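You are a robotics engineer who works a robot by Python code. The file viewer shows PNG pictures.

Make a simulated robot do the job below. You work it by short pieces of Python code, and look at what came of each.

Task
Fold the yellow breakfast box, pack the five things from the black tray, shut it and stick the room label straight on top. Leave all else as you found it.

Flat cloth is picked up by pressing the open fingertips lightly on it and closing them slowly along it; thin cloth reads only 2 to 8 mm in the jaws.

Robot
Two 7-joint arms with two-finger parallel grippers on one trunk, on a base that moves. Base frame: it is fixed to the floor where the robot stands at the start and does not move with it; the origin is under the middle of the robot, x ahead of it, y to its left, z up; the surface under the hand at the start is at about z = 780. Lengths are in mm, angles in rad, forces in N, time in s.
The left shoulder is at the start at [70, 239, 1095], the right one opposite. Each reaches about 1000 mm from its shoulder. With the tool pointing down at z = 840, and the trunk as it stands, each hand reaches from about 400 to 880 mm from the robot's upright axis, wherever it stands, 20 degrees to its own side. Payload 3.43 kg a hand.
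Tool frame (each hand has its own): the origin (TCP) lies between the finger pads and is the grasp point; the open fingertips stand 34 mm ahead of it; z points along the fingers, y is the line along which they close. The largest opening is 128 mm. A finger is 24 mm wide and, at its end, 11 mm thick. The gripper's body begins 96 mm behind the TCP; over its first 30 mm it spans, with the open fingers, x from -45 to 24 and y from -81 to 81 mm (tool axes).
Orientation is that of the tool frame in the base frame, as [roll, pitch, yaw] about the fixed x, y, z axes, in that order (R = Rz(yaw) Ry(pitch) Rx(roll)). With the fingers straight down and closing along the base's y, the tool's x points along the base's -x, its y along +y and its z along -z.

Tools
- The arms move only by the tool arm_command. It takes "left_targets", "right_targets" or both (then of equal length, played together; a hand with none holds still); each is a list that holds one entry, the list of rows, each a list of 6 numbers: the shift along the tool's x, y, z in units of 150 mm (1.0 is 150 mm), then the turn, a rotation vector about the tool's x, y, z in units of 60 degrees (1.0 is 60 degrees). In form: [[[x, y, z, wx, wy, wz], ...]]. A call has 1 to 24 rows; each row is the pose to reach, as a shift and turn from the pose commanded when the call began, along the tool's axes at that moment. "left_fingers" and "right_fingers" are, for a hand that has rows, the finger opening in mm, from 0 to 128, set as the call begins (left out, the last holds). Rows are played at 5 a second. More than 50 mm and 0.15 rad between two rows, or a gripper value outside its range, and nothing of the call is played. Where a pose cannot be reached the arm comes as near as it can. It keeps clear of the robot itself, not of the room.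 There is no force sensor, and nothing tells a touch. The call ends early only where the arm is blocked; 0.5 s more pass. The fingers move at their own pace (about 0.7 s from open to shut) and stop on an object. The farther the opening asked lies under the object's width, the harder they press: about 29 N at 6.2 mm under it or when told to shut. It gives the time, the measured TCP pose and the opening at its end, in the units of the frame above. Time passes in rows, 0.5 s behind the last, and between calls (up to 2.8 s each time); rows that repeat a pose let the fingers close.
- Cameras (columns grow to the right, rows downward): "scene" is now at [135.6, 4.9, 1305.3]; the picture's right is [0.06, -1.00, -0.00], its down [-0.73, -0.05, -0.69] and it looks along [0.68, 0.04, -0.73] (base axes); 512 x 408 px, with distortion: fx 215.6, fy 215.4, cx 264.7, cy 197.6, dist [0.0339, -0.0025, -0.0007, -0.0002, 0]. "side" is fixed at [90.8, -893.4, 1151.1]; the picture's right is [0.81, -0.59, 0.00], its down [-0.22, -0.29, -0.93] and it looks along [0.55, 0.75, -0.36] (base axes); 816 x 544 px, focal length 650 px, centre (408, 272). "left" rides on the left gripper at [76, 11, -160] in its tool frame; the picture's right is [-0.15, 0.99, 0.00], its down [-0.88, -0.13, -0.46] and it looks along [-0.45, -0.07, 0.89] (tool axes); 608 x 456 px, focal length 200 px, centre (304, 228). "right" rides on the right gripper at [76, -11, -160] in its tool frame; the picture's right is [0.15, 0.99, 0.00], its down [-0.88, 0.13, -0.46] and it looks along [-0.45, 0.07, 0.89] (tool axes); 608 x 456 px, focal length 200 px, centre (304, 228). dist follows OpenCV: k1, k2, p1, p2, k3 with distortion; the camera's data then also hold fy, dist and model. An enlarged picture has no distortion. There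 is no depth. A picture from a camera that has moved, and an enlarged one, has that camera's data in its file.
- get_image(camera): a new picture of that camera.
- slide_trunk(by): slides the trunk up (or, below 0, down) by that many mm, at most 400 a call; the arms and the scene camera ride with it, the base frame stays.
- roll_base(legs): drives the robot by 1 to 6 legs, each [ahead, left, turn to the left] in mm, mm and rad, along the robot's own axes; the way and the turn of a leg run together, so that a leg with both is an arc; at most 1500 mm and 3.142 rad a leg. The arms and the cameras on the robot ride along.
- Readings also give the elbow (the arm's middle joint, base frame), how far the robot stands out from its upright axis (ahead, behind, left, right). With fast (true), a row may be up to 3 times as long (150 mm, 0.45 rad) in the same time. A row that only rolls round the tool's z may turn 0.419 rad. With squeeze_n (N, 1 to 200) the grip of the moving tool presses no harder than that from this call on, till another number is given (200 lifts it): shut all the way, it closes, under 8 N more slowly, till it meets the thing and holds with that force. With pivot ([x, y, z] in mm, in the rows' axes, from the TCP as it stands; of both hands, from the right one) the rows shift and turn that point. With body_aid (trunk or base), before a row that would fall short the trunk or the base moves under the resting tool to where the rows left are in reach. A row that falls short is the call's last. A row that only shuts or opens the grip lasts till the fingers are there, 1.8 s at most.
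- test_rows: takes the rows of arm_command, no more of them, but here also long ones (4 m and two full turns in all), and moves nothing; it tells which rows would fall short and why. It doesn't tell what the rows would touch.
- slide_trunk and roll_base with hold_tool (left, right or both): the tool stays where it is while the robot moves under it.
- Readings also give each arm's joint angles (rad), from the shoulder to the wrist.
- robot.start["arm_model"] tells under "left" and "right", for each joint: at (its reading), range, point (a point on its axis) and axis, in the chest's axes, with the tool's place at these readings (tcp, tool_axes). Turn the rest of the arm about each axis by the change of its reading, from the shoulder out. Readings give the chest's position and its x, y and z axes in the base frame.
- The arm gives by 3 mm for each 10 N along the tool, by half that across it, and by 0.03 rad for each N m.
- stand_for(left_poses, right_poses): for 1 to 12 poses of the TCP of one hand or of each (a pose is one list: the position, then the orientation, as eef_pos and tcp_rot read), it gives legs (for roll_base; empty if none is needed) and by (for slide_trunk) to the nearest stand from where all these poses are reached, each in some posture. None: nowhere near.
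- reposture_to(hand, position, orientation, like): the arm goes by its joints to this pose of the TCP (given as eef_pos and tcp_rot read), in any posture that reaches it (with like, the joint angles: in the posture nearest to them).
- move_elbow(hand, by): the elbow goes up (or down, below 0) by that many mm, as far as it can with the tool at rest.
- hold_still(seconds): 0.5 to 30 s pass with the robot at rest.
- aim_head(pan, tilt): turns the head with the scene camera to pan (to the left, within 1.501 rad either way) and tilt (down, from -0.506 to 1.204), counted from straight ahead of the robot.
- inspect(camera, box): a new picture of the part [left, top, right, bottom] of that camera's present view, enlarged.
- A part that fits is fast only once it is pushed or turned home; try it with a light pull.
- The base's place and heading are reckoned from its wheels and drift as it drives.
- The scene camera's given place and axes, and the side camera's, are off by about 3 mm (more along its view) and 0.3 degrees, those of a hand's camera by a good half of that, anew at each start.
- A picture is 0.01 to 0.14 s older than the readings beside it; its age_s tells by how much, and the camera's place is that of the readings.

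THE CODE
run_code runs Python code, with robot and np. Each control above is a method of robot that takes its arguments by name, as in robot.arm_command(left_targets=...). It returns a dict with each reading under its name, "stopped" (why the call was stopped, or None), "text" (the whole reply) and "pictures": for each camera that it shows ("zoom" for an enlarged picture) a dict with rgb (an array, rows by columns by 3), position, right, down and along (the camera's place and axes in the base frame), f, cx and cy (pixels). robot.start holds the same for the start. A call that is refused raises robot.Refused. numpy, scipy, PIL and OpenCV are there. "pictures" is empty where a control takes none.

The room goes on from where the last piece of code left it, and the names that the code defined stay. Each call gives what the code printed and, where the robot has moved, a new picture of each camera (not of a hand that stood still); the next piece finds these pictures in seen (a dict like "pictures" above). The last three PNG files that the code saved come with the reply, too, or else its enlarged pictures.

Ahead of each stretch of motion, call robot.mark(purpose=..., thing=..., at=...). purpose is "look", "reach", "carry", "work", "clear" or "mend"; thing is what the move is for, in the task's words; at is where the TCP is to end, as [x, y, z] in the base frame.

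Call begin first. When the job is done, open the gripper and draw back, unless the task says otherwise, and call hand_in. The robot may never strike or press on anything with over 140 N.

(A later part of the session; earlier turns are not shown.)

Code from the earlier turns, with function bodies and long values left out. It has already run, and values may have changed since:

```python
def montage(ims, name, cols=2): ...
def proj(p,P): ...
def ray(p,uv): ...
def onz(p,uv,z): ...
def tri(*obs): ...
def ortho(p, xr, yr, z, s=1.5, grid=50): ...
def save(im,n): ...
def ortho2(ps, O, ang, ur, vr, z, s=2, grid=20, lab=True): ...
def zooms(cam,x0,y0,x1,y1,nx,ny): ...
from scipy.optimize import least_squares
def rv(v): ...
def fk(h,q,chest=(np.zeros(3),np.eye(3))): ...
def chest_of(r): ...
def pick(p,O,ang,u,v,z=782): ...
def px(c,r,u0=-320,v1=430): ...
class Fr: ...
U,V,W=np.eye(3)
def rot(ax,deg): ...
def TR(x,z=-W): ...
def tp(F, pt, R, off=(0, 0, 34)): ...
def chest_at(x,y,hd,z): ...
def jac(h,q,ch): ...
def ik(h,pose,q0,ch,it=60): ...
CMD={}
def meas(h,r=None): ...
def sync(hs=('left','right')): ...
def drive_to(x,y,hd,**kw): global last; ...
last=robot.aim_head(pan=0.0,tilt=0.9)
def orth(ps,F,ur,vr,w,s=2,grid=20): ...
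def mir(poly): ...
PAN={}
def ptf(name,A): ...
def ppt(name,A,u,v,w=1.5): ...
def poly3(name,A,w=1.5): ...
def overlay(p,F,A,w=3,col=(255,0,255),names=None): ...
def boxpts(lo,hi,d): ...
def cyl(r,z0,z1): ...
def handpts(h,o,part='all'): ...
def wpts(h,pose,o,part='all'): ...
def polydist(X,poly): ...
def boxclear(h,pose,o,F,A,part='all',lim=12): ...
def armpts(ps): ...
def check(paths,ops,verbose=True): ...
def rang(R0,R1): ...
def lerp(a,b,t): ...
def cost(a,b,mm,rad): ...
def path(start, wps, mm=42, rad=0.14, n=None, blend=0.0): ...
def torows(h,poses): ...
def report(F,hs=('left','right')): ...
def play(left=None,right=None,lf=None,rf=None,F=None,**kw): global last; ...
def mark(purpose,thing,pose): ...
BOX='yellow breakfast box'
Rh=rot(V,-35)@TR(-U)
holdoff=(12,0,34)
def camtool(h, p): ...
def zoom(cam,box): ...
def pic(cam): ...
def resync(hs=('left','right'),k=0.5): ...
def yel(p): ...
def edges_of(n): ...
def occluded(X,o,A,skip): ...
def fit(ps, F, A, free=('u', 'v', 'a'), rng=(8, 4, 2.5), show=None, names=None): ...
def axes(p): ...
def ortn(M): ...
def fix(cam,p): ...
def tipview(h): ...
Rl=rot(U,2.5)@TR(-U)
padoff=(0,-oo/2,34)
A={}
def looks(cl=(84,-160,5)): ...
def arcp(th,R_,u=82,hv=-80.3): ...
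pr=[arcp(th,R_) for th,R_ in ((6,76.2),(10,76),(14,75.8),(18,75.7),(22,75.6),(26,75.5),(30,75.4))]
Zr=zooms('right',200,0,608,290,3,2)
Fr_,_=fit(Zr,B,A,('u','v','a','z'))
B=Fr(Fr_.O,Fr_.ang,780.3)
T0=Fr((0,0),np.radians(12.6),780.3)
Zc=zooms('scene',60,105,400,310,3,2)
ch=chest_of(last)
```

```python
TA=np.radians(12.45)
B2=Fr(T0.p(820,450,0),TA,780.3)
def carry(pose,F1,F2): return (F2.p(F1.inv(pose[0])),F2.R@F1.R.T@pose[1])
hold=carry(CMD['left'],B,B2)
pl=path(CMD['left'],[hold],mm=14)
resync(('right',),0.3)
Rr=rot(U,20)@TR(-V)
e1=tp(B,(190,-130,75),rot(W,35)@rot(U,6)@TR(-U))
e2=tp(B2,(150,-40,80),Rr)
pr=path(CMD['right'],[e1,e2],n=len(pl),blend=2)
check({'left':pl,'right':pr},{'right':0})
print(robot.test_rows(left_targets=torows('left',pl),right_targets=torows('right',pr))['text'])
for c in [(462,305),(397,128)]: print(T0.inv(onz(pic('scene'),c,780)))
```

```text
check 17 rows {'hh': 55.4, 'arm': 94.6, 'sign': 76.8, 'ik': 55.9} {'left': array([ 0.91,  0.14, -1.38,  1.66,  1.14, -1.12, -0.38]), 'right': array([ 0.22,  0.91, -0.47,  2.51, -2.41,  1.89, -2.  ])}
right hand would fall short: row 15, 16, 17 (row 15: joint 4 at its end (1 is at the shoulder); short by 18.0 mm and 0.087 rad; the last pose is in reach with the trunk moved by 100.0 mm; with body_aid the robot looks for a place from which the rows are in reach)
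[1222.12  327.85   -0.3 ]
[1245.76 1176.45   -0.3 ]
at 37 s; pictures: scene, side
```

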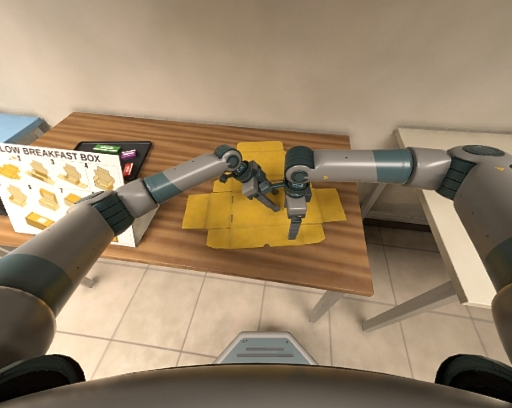

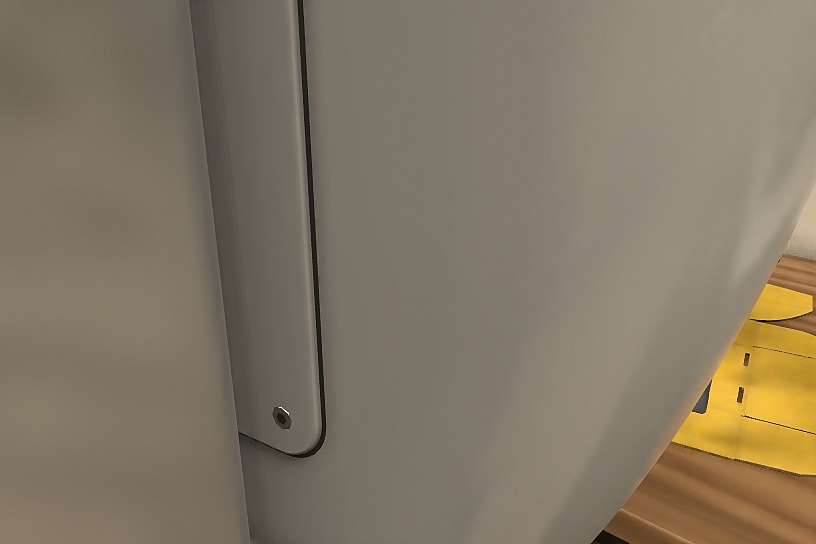

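```python
e1=tp(B,(170,-80,70),rot(W,30)@rot(U,6)@TR(-U))
e2=tp(B2,(135,40,60),rot(U,12)@TR(-V))
pr=path(CMD['right'],[e1,e2],n=len(pl),blend=2)
w=check({'left':pl,'right':pr},{'right':0})
t=robot.test_rows(left_targets=torows('left',pl),right_targets=torows('right',pr))['text'];print(t)
if 'every row' in t and w['hh']>25:
    mark('carry',BOX,hold)
    play(pl,pr,None,0,F=B2)
    Zl=zooms('left',0,120,608,290,3,1); Zc=zooms('scene',210,150,420,310,2,2)
    Fl,_=fit(Zc,B2,A,('u','v','a'),rng=(20,10,5,2.5),show='a.png')
```

```text
check 17 rows {'hh': 50.4, 'arm': 88.3, 'sign': 76.8, 'ik': 0.0} {'left': array([ 0.91,  0.14, -1.38,  1.66,  1.14, -1.12, -0.38]), 'right': array([ 1.39,  1.07, -1.82,  2.3 , -2.13,  1.31, -1.66])}
every row is in reach
t 40.8 ["left joints allow a turn about the tool's z of: [2.793, -3.665]", "right joints allow a turn about the tool's z of: [4.887, -1.396]"]
left tip [49.8 19.7  8.8] meas-cmd [3.  2.8 4.8] rot [0.1 0.1 0.2] open 70.1 q [0.922, 0.136, -1.381, 1.669, 1.133, -1.122, -0.356] elbow [-421. -100.  209.]
right tip [135.7  39.1  60.9] meas-cmd [ 0.8 -0.9  0.9] rot [ 0.   0.3 -0.1] open 0.0 q [1.377, 1.068, -1.798, 2.316, -2.133, 1.321, -1.655] elbow [455. -95. 410.]
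fit {'u': np.float64(-7.38), 'v': np.float64(-4.69), 'a': np.float64(-2.66)} n 17 med 1.59 {}
at 41 s; pictures: scene, right, left, side, a.png
```

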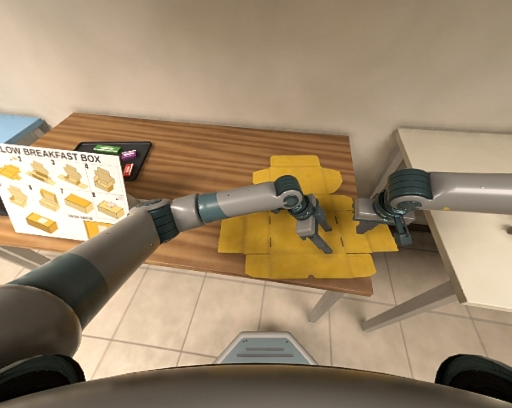

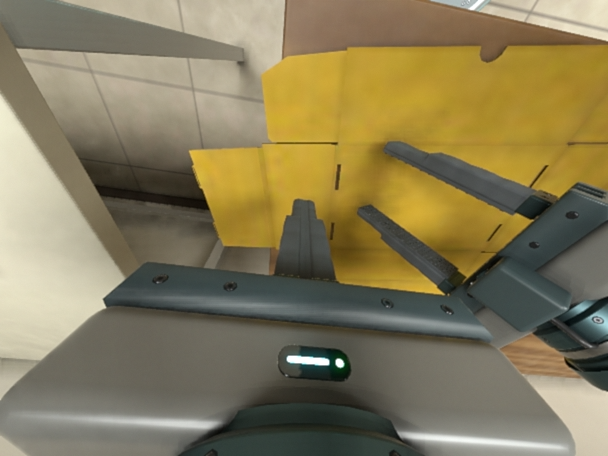

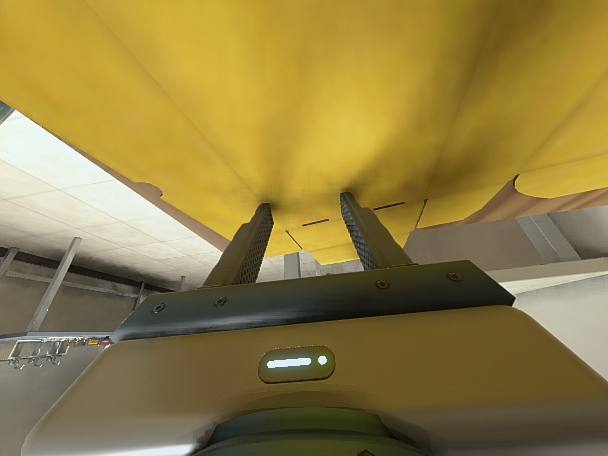

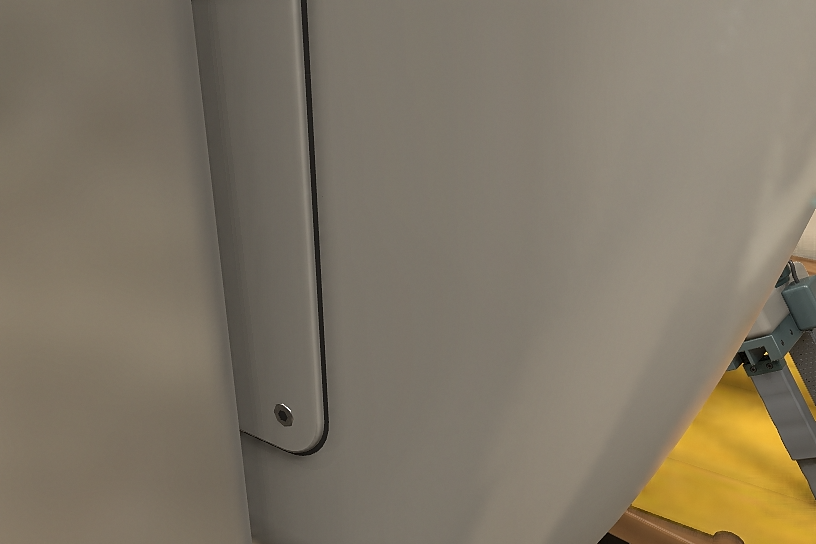

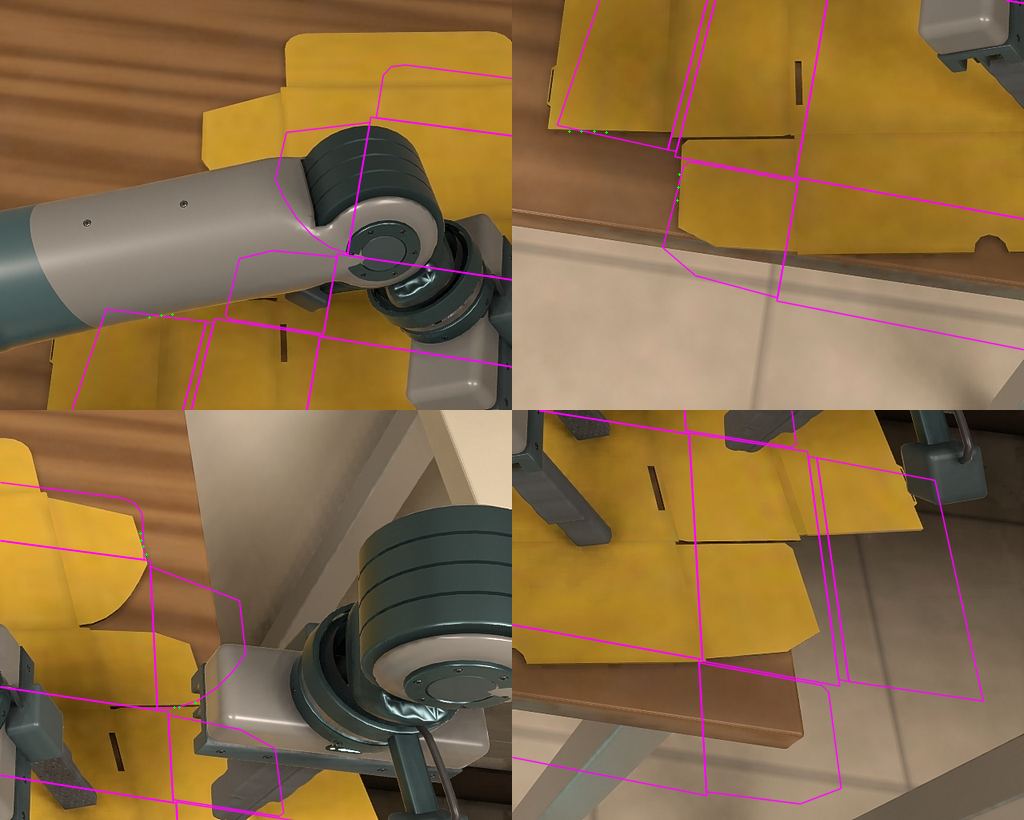

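```python
Zc=zooms('scene',210,150,420,310,2,2)
save(orth(Zc,T0,(400,1150),(280,950),3,1.6,50),'a.png')
Bg=Fr(T0.p(778,487,0),np.radians(21),780.3)
Zr=zooms('right',170,20,608,290,3,2)
Fl,_=fit(Zc+Zr,Bg,A,('u','v','a'),rng=(20,10,5,2.5)); print(T0.inv(Fl.O),np.degrees(Fl.ang))
save(overlay(zoom('scene',[210,145,420,310]),Fl,A),'b.png'); report(Fl)
```

```text
fit {'u': np.float64(14.26), 'v': np.float64(8.87), 'a': np.float64(0.12)} n 240 med 0.65 {}
[790.81 497.85   0.  ] 21.11633352202099
left tip [ 73.9 -39.7   8.8] meas-cmd [3.4 2.3 4.8] rot [0.1 0.1 0.2] open 70.1 q [0.922, 0.136, -1.381, 1.669, 1.133, -1.122, -0.356] elbow [-409.  -87.  209.]
right tip [161.8 -33.4  60.9] meas-cmd [ 0.7 -1.   0.9] rot [ 0.1  0.2 -0.1] open 0.0 q [1.377, 1.068, -1.798, 2.316, -2.133, 1.321, -1.655] elbow [ 458. -214.  410.]
at 41 s; pictures: a.png, b.png
```

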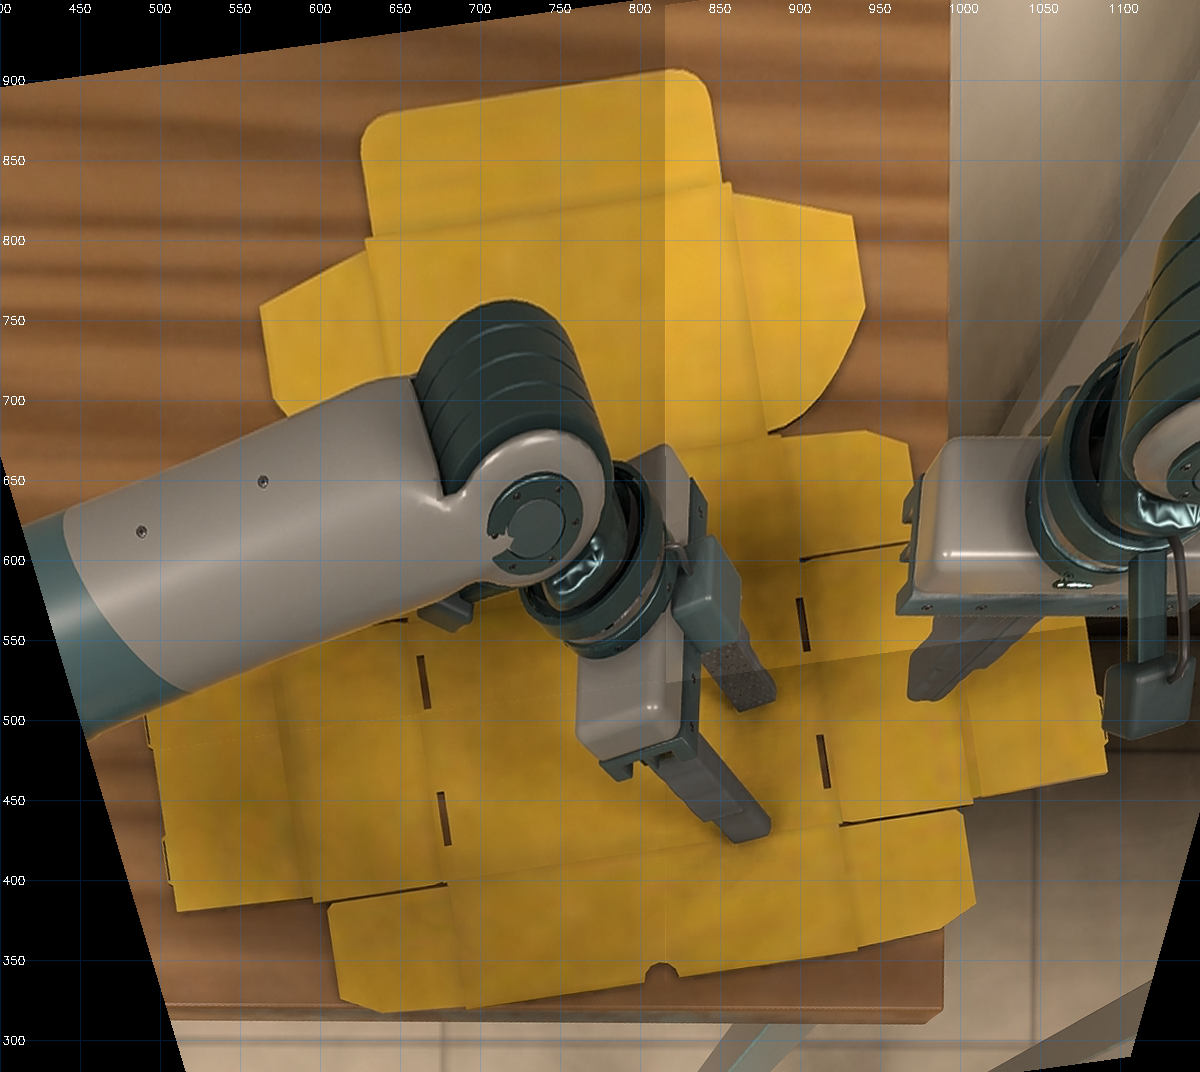

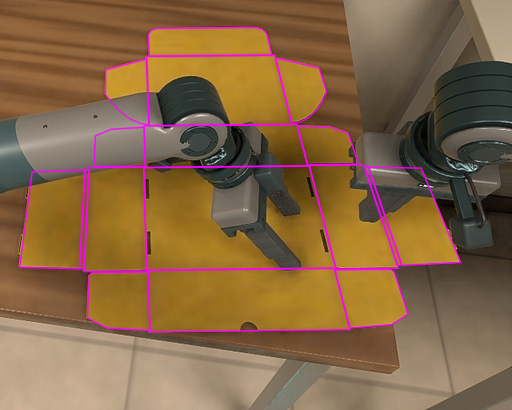

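```python
B=Fl; B2=Fr(T0.p(843,436,0),B.ang,780.3)
d=B.inv(B2.O); print(d)
end=np.array([5,27,0])+d; st=end-d/0.76
up=(CMD['left'][0]+[0,0,16],CMD['left'][1])
h0=tp(B,(st[0],st[1],12),Rh,holdoff); h1=tp(B,(st[0],st[1],-3),Rh,holdoff); h2=tp(B,(end[0],end[1],-3),Rh,holdoff)
print(B.inv(CMD['left'][0]+CMD['left'][1]@holdoff))
p1=path(CMD['left'],[(up,16),h0,(h1,8)],mm=35); p2=[h1]+path(h1,[h2],mm=14)
check({'left':p1+p2},{})
mark('carry',BOX,h2)
play(p1+p2,None,F=B2)
Zc=zooms('scene',210,150,440,330,2,2); Zr=zooms('right',170,0,608,290,3,2)
Fl,_=fit(Zc+Zr,B2,A,('u','v','a'),rng=(20,10,5,2.5)); print(T0.inv(Fl.O),np.degrees(Fl.ang))
save(overlay(zoom('scene',[210,145,440,330]),Fl,A),'b.png'); report(Fl)
```

```text
[ 42.45 -68.9    0.  ]
[ 60.94 -40.23  -2.8 ]
check 16 rows {'hh': 56.1, 'arm': 113.1, 'sign': 108.2, 'ik': 0.1} {'left': array([ 0.86,  0.19, -1.37,  1.77,  0.96, -1.12, -0.11]), 'right': array([ 1.37,  1.06, -1.8 ,  2.3 , -2.13,  1.32, -1.66])}
t 44.6 ["left joints allow a turn about the tool's z of: [5.236, -2.967]"]
left tip [15.4 29.3  9.1] meas-cmd [0.6 2.2 5.3] rot [-0.1  0.   0.2] open 69.9 q [0.874, 0.185, -1.367, 1.787, 0.956, -1.136, -0.093] elbow [-471.  -30.  192.]
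fit {'u': np.float64(3.49), 'v': np.float64(15.45), 'a': np.float64(1.47)} n 203 med 0.89 {}
[844.16 451.8    0.  ] 22.588961119327244
left tip [12.3 13.5  9.1] meas-cmd [0.7 2.2 5.3] rot [-0.1  0.1  0.2] open 69.9 q [0.874, 0.185, -1.367, 1.787, 0.956, -1.136, -0.093] elbow [-475.  -33.  192.]
right tip [115.4  19.2  59.5] meas-cmd [-0.3  1.1 -0.5] rot [ 0.1  0.2 -0.1] open 0.0 q [1.379, 1.07, -1.796, 2.316, -2.131, 1.323, -1.653] elbow [ 405. -174.  410.]
at 45 s; pictures: scene, left, side, b.png
```

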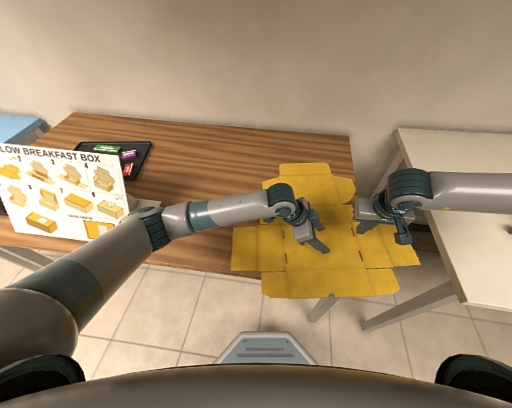

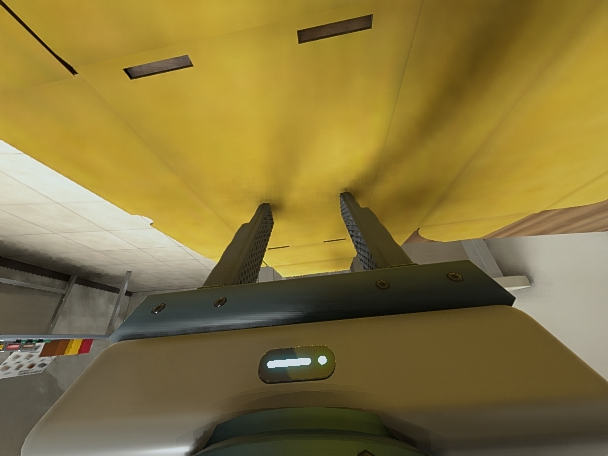

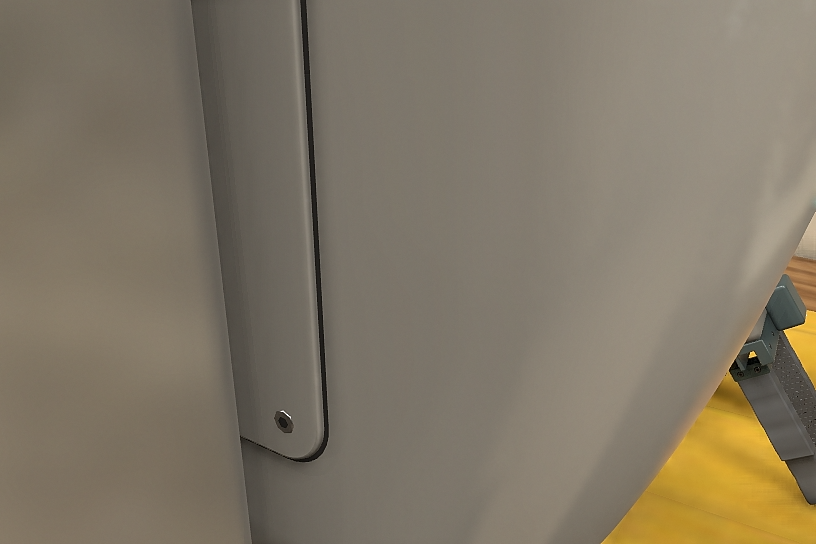

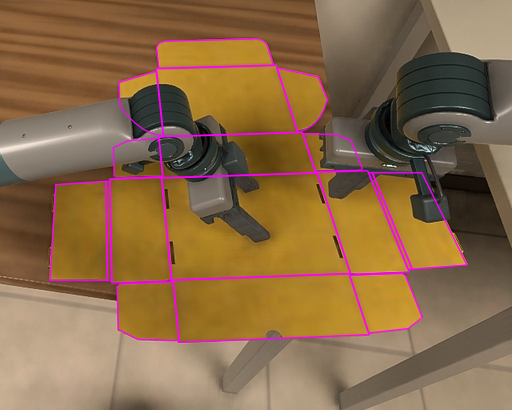

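```python
B=Fl
lead=(-12,0,34)
def Rf(al): return rot(U,al)@TR(-V)
print(Rf(45))
for su,sv,dz in ((-20,-600,0),(-20,-640,0),(0,-600,-60),(-40,-580,0)):
    c=B.p(su,sv,0); ch=chest_at(c[0],c[1],B.ang,1240+dz); print(su,sv,dz)
    for name,h,pose in [('front','right',tp(B,(35,-150,-14),Rf(45),lead)),('front end','right',tp(B,(60,-55,60),Rf(35),lead)),
        ('ear','right',tp(B,(180,115,-14),rot(V,50)@TR(-V))),('ear2','right',tp(B,(180,115,0),rot(V,60)@TR(U))),('hold','left',CMD['left'])]:
        q,e,ps=ik(h,pose,last[h+'_joint angles'],ch); print('  ',name,q,round(e,1),B.inv(ps[3]).round(),B.inv(ps[5]).round())
save(zoom('scene',[392,100,512,320])['rgb'],'a.png')
```

```text
[[ 0.   -1.    0.  ]
 [-0.71  0.    0.71]
 [-0.71  0.   -0.71]]
-20 -600 0
   front [ 1.29  0.08 -2.43  2.28 -2.86  1.83 -0.6 ] 0.0 [ 231. -120.  321.] [  35. -349.  168.]
   front end [ 1.25  0.48 -1.84  2.27 -2.64  1.63 -1.26] 0.0 [ 387. -153.  331.] [  60. -220.  274.]
   ear [ 0.79  0.5  -0.63  0.97 -1.53  1.4  -3.  ] 34.8 [ 407. -234.  209.] [377. 101. 172.]
   ear2 [ 1.34  0.45 -2.51  0.66 -2.73 -1.24 -2.25] 0.0 [ 386. -148.  346.] [414. 115. 135.]
   hold [ 0.97  0.43 -1.27  1.52  1.41 -1.07 -0.68] 0.0 [-413. -187.  243.] [-143.   15.  225.]
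-20 -640 0
   front [ 1.35  0.12 -2.41  2.22 -2.85  1.71 -0.66] 0.0 [ 248. -154.  343.] [  35. -349.  168.]
   front end [ 1.28  0.49 -1.82  2.17 -2.6   1.54 -1.34] 0.0 [ 390. -191.  342.] [  60. -220.  274.]
   ear [ 0.81  0.62 -0.94  0.74 -1.22  1.28 -3.  ] 264.1 [ 445. -288.  225.] [471.  23.  96.]
   ear2 [ 1.19  0.32 -2.37  0.22 -2.83 -1.44 -2.12] 13.6 [ 332. -190.  288.] [411. 104. 140.]
   hold [ 1.01  0.38 -1.26  1.36  1.47 -1.09 -0.8 ] 0.0 [-391. -214.  251.] [-143.   15.  225.]
0 -600 -60
   front [ 1.39  0.04 -2.33  2.38 -2.71  1.88 -0.59] 0.0 [ 229. -108.  304.] [  35. -349.  168.]
   front end [ 1.36  0.42 -1.78  2.32 -2.48  1.7  -1.23] 0.0 [ 384. -132.  313.] [  60. -220.  274.]
   ear [ 0.82  0.48 -0.55  1.02 -1.57  1.5  -2.98] 0.1 [ 419. -222.  157.] [387. 115. 160.]
   ear2 [ 1.5   0.51 -2.5   0.92 -2.77 -1.11 -2.21] 0.0 [ 430. -145.  351.] [414. 115. 135.]
   hold [ 1.03  0.49 -1.23  1.62  1.45 -1.15 -0.63] 0.0 [-417. -183.  210.] [-143.   15.  225.]
-40 -580 0
   front [ 1.31  0.04 -2.53  2.34 -2.86  1.86 -0.48] 0.0 [195. -98. 327.] [  35. -349.  168.]
   front end [ 1.24  0.53 -1.85  2.34 -2.67  1.66 -1.25] 0.1 [ 385. -144.  326.] [  60. -220.  274.]
   ear [ 0.74  0.55 -0.6   1.03 -1.52  1.42 -3.  ] 31.2 [ 405. -232.  203.] [378. 104. 171.]
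   ear2 [ 1.37  0.52 -2.51  0.78 -2.75 -1.2  -2.29] 0.0 [ 393. -137.  360.] [414. 115. 135.]
   hold [ 0.96  0.42 -1.29  1.58  1.36 -1.06 -0.6 ] 0.0 [-427. -168.  238.] [-143.   15.  225.]
at 45 s; pictures: a.png
```

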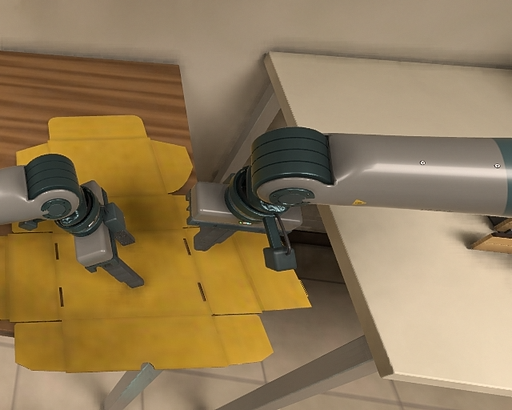

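```python
c=B.p(0,-605,0)
old={h:CMD[h] for h in CMD}
mark('reach',BOX,CMD['right'])
drive_to(c[0],c[1],B.ang,hold_tool='both')
print(last['text'])
for h in old: print(h,B.R.T@(CMD[h][0]-old[h][0]))
Zc=zooms('scene',165,135,365,290,2,2); Zr=zooms('right',170,0,608,290,3,2); Zl=zooms('left',0,120,608,290,3,1)
for Z in (Zc,Zr,Zl): fit(Z,B,A,('u','v','a'),rng=(15,8,4,2.5))
report(B)
```

```text
None [66.3, -960.4, 0.4] [689.0, 299.0, 485.0, 485.0]
time_s: 50.9
left_eef_pos: [636.1, -716.3, 817.6]
left_tcp_rot: [-3.14, 0.62, 1.942]
left_opening: 70.0
left_joint angles: [0.965, 0.459, -1.222, 1.51, 1.435, -1.101, -0.742]
left_elbow: [280.3, -437.7, 1025.2]
right_eef_pos: [680.0, -825.7, 873.3]
right_tcp_rot: [3.139, 0.209, -2.928]
right_opening: 0.0
right_joint angles: [1.405, 0.496, -1.71, 1.792, -1.979, 1.381, -1.593]
right_elbow: [647.8, -1168.1, 1170.7]
trunk travel left (down, up): [-721.0, 219.0]
robot x, y, heading: [66.3, -960.4, 0.4]
stands out: [689.0, 299.0, 485.0, 485.0]
chest position: [68.3, -961.0, 1241.7]
chest axes: [[0.922, 0.3872, -0.0032], [-0.3872, 0.922, 0.0003], [0.0031, 0.001, 1.0]]
head pan, tilt: [0.002, 0.899]
left [3.81 1.88 5.57]
right [-0.76  1.07 -0.26]
fit {'u': np.float64(0.97), 'v': np.float64(-0.1), 'a': np.float64(0.25)} n 157 med 0.81 {}
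fit {'u': np.float64(3.01), 'v': np.float64(1.2), 'a': np.float64(-0.09)} n 46 med 0.37 {}
fit {'u': np.float64(6.79), 'v': np.float64(4.33), 'a': np.float64(-0.4)} n 57 med 0.71 {}
left tip [15.7 13.1  9.6] meas-cmd [0. 0. 0.] rot [0. 0. 0.] open 70.0 q [0.965, 0.459, -1.222, 1.51, 1.435, -1.101, -0.742] elbow [-398. -208.  245.]
right tip [115.   19.1  59.7] meas-cmd [0. 0. 0.] rot [0. 0. 0.] open 0.0 q [1.405, 0.496, -1.71, 1.792, -1.979, 1.381, -1.593] elbow [ 418. -149.  390.]
at 51 s; pictures: scene, side, 332_zoom.png, 334_zoom.png, 336_zoom.png
```

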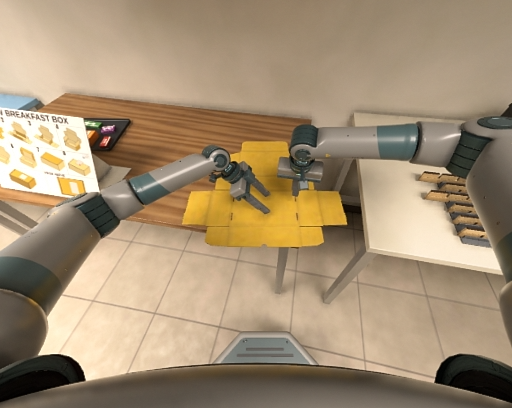

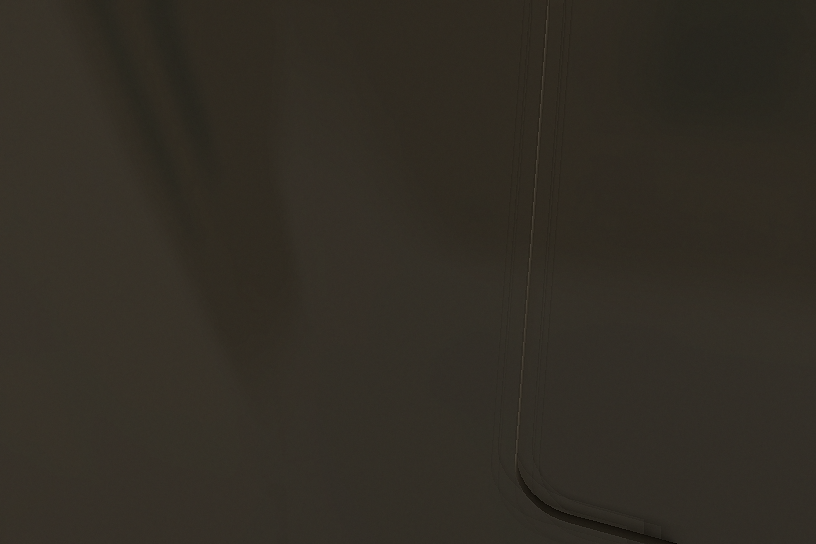

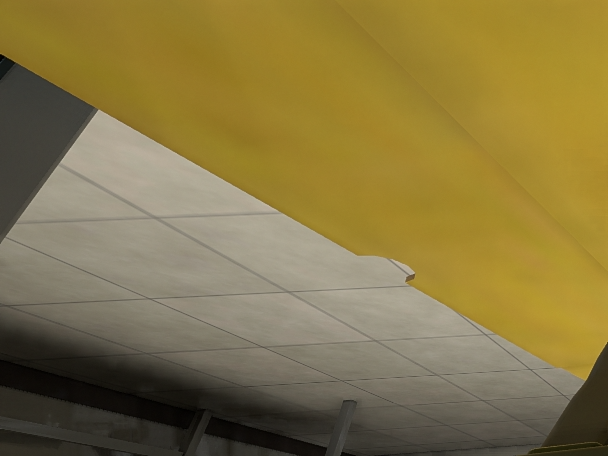

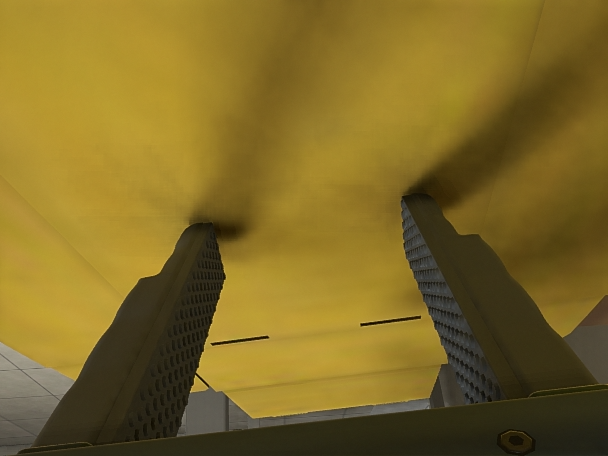

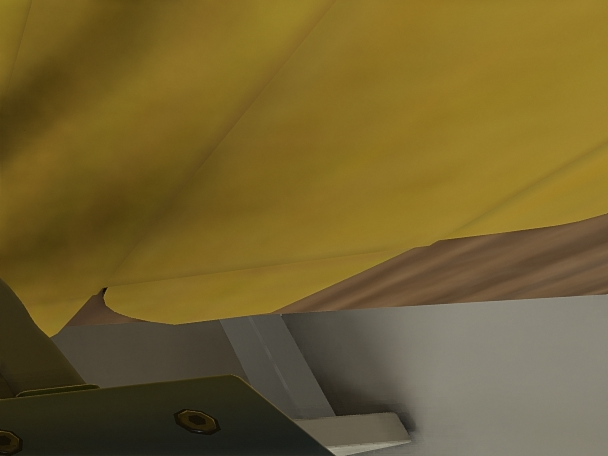

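```python
B=B.shift(2.5,1,0)
uu=38; al=40
p=[tp(B,(60,-150,45),Rf(33),lead),tp(B,(uu,-182,22),Rf(al),lead),(tp(B,(uu,-176,-13),Rf(al),lead),22),(tp(B,(uu,-152,-10),Rf(al),lead),14)]
p1=path(CMD['right'],p,blend=0.5)
def fa(th,R_,u,al): t=np.radians(th); return tp(B,(u,-82-R_*np.cos(t),1.5+R_*np.sin(t)),Rf(al),lead)
p2=[fa(th,69-4*min(1,th/90),uu+22*max(0,th-30)/82,al) for th in (2,14,27,40,53,66,79,91,102,110)]
pl=path(CMD['left'],[(CMD['left'][0]-[0,0,3],CMD['left'][1])],n=len(p1))
for q in p1: print(boxclear('right',q,0,B,A,lim=10),end=' ')
w=check({'right':p1+p2},{})
t=robot.test_rows(right_targets=torows('right',p1+p2))['text'];print(t)
```

```text
{} {} {} {} {} {} {'table': -5.9} {'table': -23.2} {'F': 9.1, 'table': -27.0} {'F': -0.7, 'table': -25.4} check 20 rows {'hh': 51.3, 'arm': 118.7, 'sign': 302.3, 'ik': 0.1} {'left': array([ 0.97,  0.45, -1.22,  1.48,  1.44, -1.1 , -0.76]), 'right': array([ 1.49,  0.3 , -2.15,  2.24, -2.64,  1.54, -0.94])}
every row is in reach
at 51 s; pictures: scene, side
```

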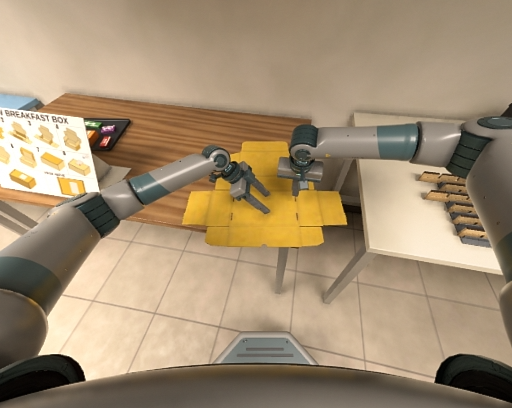

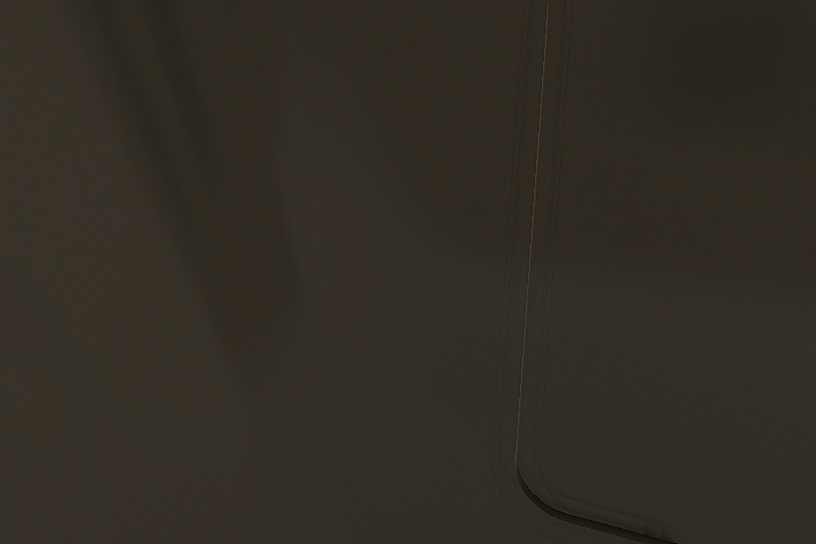

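```python
mark('reach',BOX,p1[-1])
ok=play(pl,p1)
if ok:
    mark('work',BOX,p2[-1]); play(None,p2)
    A={'F':112}
    save(overlay(pic('left'),B,A),'a.png'); save(overlay(zoom('scene',[170,135,360,280]),B,A),'b.png')
    report(B)
```

```text
t 53.4 ["left joints allow a turn about the tool's z of: [2.269, -3.84]", "right joints allow a turn about the tool's z of: [3.84, -2.618]"]
left tip [12.8 12.2  9.7] meas-cmd [-0.5  0.   3. ] rot [ 0.1 -0.3  0. ] open 70.1 q [0.962, 0.459, -1.218, 1.508, 1.436, -1.098, -0.749] elbow [-404. -207.  241.]
right tip [  37.  -159.3  -19.1] meas-cmd [-1.   1.9 -1.3] rot [-0.1 -0.1  0. ] open 0.0 q [1.248, 0.166, -2.239, 2.258, -2.806, 1.772, -0.799] elbow [ 285. -140.  308.]
t 55.9 ["right joints allow a turn about the tool's z of: [4.538, -2.443]"]
right tip [ 56.5 -68.5  55.7] meas-cmd [-2.7  0.5  0.9] rot [-0.1  0.2  0.4] open 0.0 q [1.463, 0.311, -2.122, 2.251, -2.649, 1.573, -0.965] elbow [ 341. -127.  396.]
left tip [13.5 13.3  8.8] meas-cmd [0.2 1.  2.1] rot [ 0.1 -0.3  0.2] open 70.0 q [0.96, 0.459, -1.216, 1.51, 1.433, -1.094, -0.744] elbow [-402. -210.  243.]
right tip [ 56.5 -68.5  55.7] meas-cmd [-2.7  0.5  0.9] rot [-0.1  0.2  0.4] open 0.0 q [1.463, 0.311, -2.122, 2.251, -2.649, 1.573, -0.965] elbow [ 341. -127.  396.]
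at 56 s; pictures: scene, right, side, a.png, b.png
```

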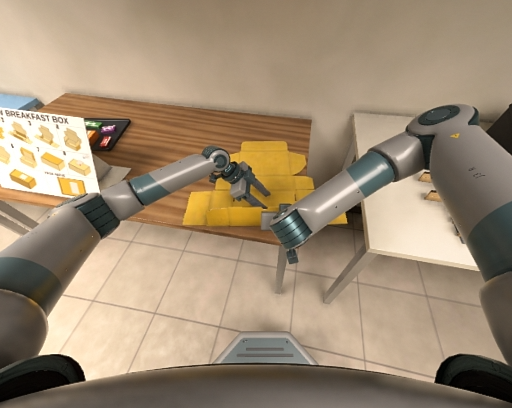

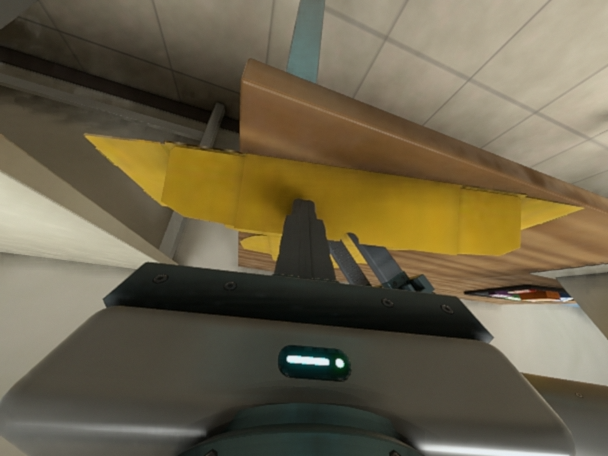

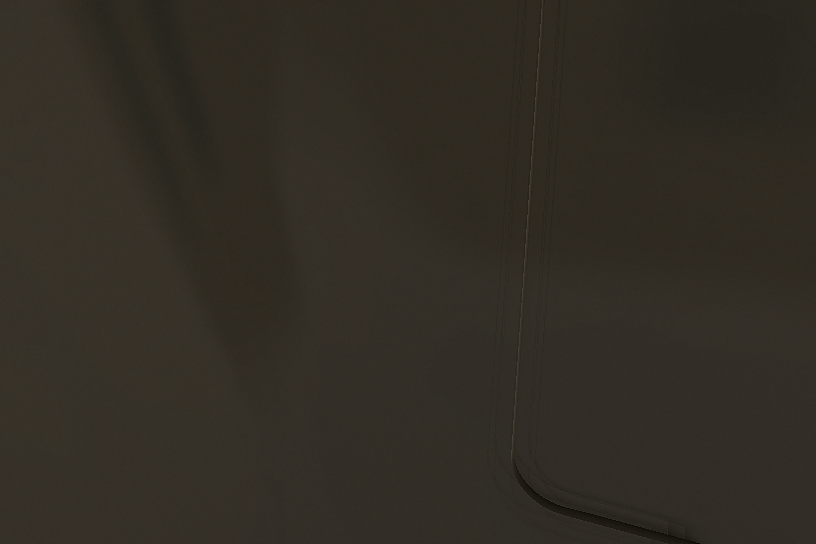

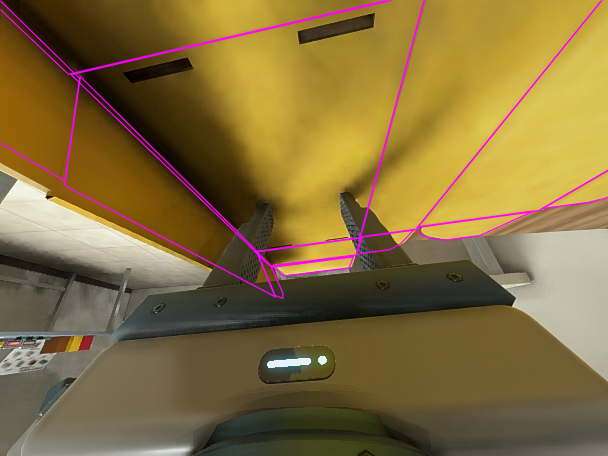

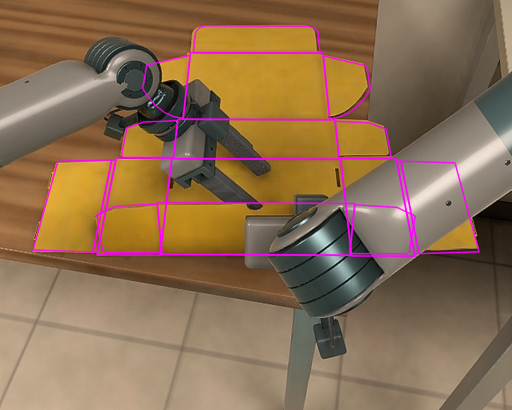

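```python
def pfit(obs,F,A,free):
    # obs: (picture, panel, (u,v,w), pixel)
    def make(x):
        d=dict(zip(free,x)); F2=F.shift(d.get('u',0),d.get('v',0),d.get('a',0)); F2.O[2]+=d.get('z',0); A2=dict(A)
        for k in d:
            if k in PAN: A2[k]=A.get(k,0)+d[k]
        return F2,A2
    def res(x):
        F2,A2=make(x); out=[]
        for p,n,l,q in obs:
            X=F2.p(ppt(n,A2,*l)); out+=list((proj(p,X)-q)/p['f']*np.linalg.norm(X-p['position']))
        return np.r_[out,np.array(x)*0.01]
    s=least_squares(res,np.zeros(len(free))); F2,A2=make(s.x)
    print('pfit',{k:round(float(A2[k] if k in PAN else v),1) for k,v in zip(free,s.x)},'res',np.abs(res(s.x)[:-len(free)]).max().round(1)); return F2,A2
pl_=pic('left'); pr_=pic('right')
pfit([(pl_,'F',(-123,-162,3),(54,191)),(pl_,'floor',(-123,-82,3),(76,73)),(pr_,'F',(123,-162,0),(235,229)),(pr_,'F',(-123,-162,0),(458,254))],B,A,('u','v','F'))
pr=path(CMD['right'],[tp(B,(75,-105,58),Rf(38),lead),tp(B,(170,-125,52),Rf(25),lead)],mm=25,blend=1)
mark('reach',BOX,pr[-1]); play(None,pr)
A={'F':90}
save(overlay(pic('left'),B,A),'a.png'); save(overlay(zoom('scene',[170,135,360,280]),B,A),'b.png')
```

```text
pfit {'u': -1.3, 'v': 2.4, 'F': 109.1} res 2.4
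t 57.6 ["right joints allow a turn about the tool's z of: [5.236, -2.269]"]
right tip [ 169.8 -135.9   44.9] meas-cmd [-0.1 -0.1 -2. ] rot [0.2 0.1 0.1] open 0.0 q [1.536, 0.616, -2.199, 2.428, -2.529, 1.367, -1.089] elbow [ 469. -172.  435.]
at 58 s; pictures: scene, right, side, a.png, b.png
```

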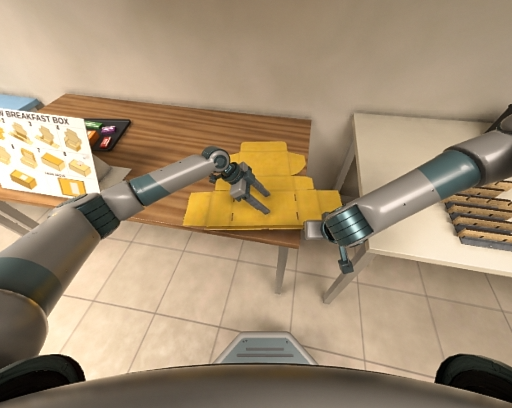

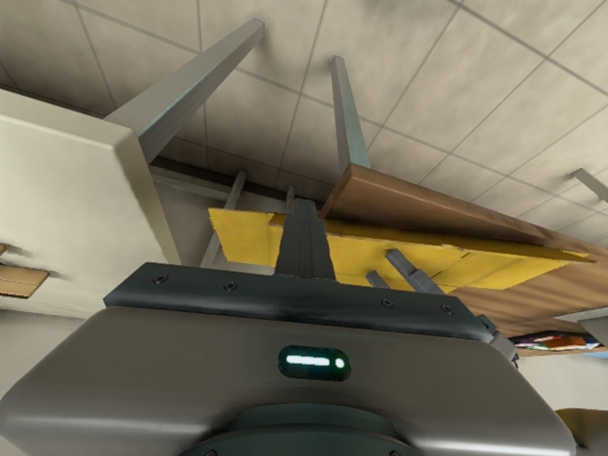

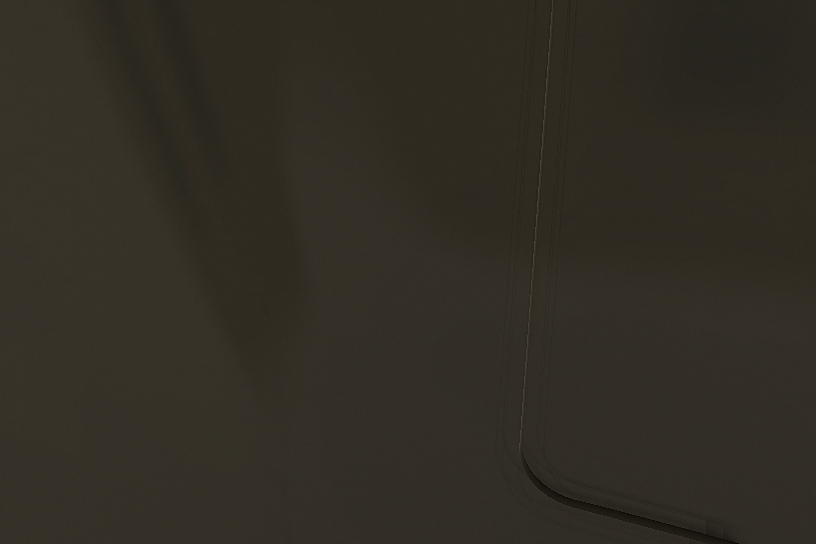

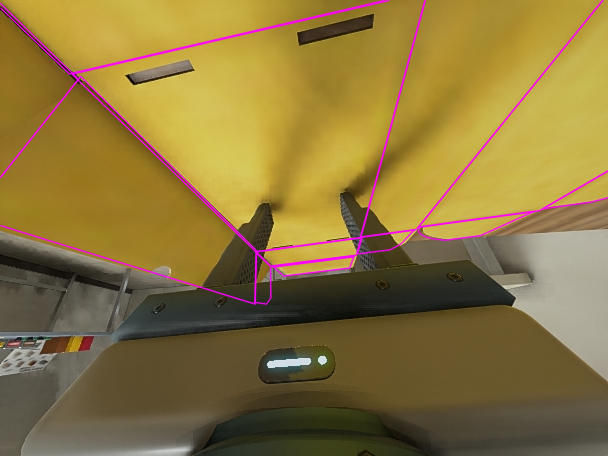

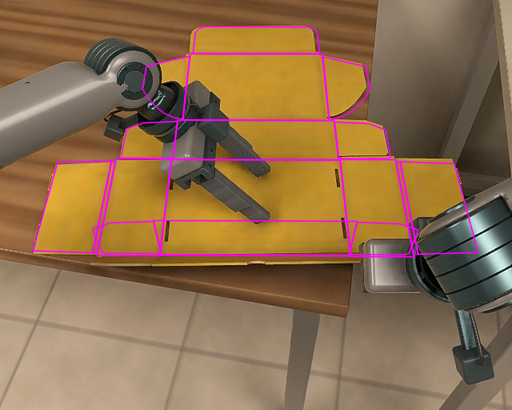

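```python
zc=zoom('scene',[175,200,355,250]); zr=zoom('right',[200,170,400,290]); zr2=zoom('right',[400,200,608,300])
A={'F':57}
montage([overlay(z,B,A,names=['F','eFL','eFR','floor']) for z in (zc,zr,zr2,zoom('left',[0,170,230,330]))],'a.png')
montage([z['rgb'] for z in (zc,zr,zr2)],'b.png')
```

```text
at 58 s; pictures: a.png, b.png
```

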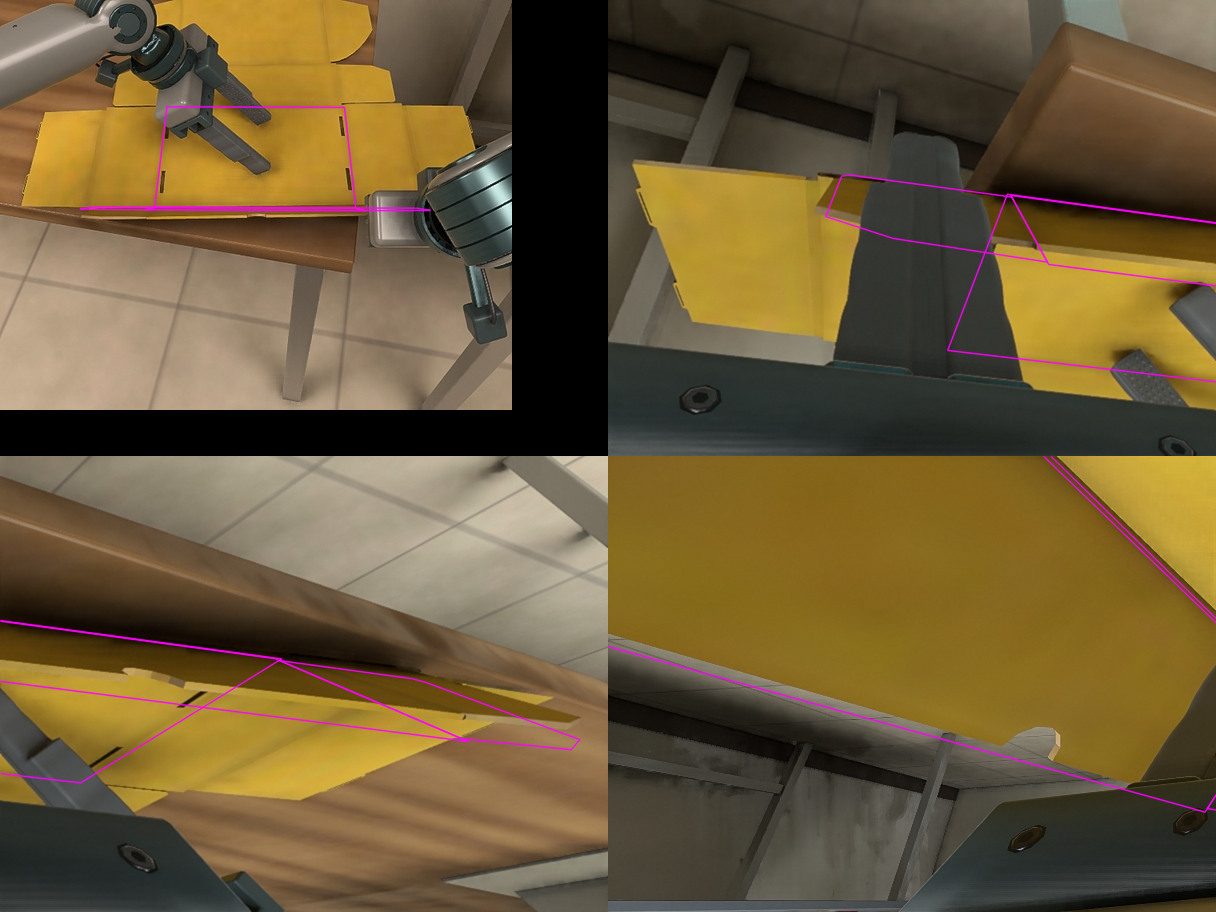

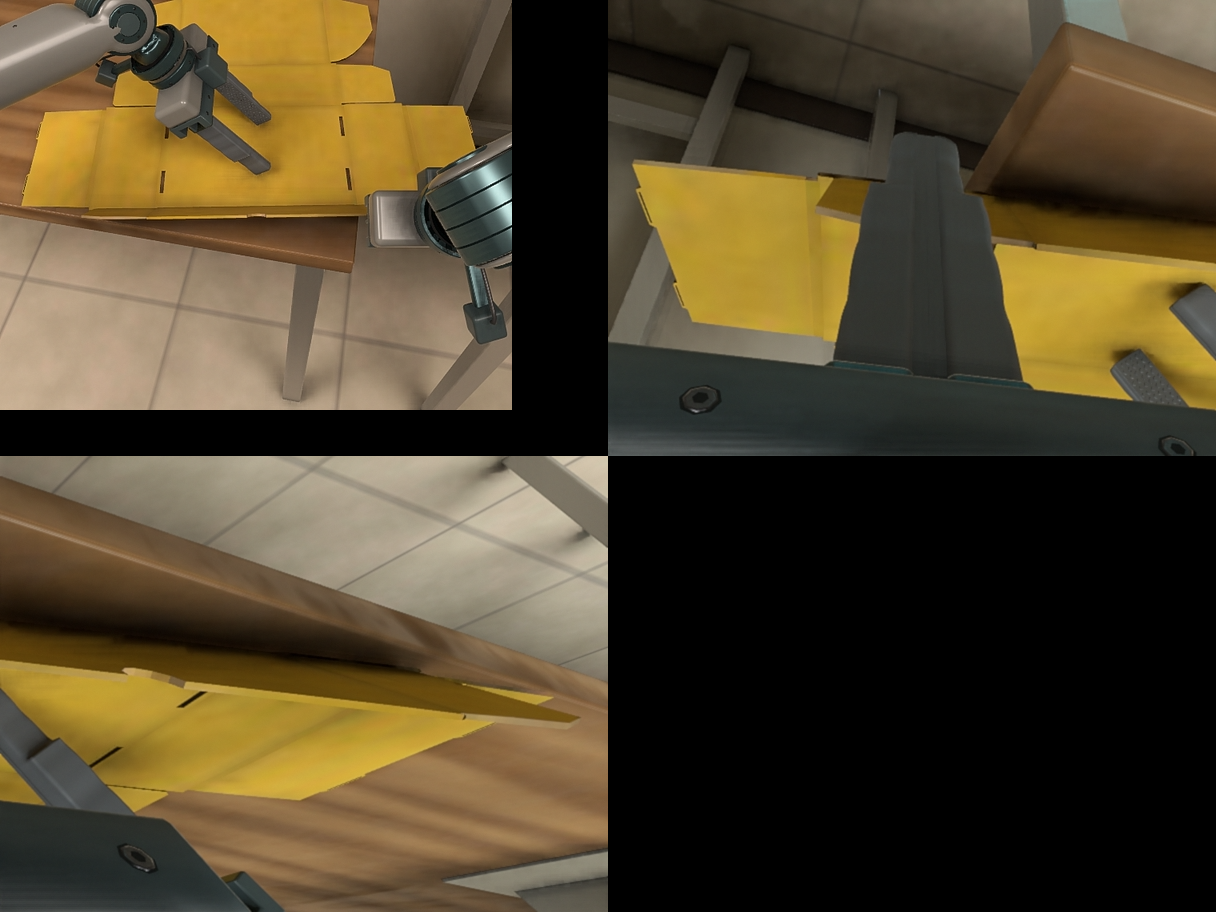

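```python
pr=path(CMD['right'],[tp(B,(150,-160,42),Rf(28),lead),tp(B,(85,-168,38),Rf(33),lead)],mm=25,blend=1)
mark('reach',BOX,pr[-1]); play(None,pr)
zc=zoom('scene',[175,200,355,250]); zr=zoom('right',[150,170,350,300]); zr2=zoom('right',[330,200,608,320])
A={'F':45}
montage([overlay(z,B,A,names=['F','eFL','eFR','floor']) for z in (zc,zr,zr2,zoom('left',[0,170,230,330]))],'a.png')
```

```text
t 59.2 ["right joints allow a turn about the tool's z of: [4.363, -2.618]"]
right tip [  85.2 -178.6   32.4] meas-cmd [ 0.2 -0.5  0.9] rot [ 0.1  0.2 -0.2] open 0.0 q [1.354, 0.312, -2.162, 2.461, -2.658, 1.742, -0.836] elbow [ 344. -133.  352.]
at 59 s; pictures: scene, right, side, a.png
```

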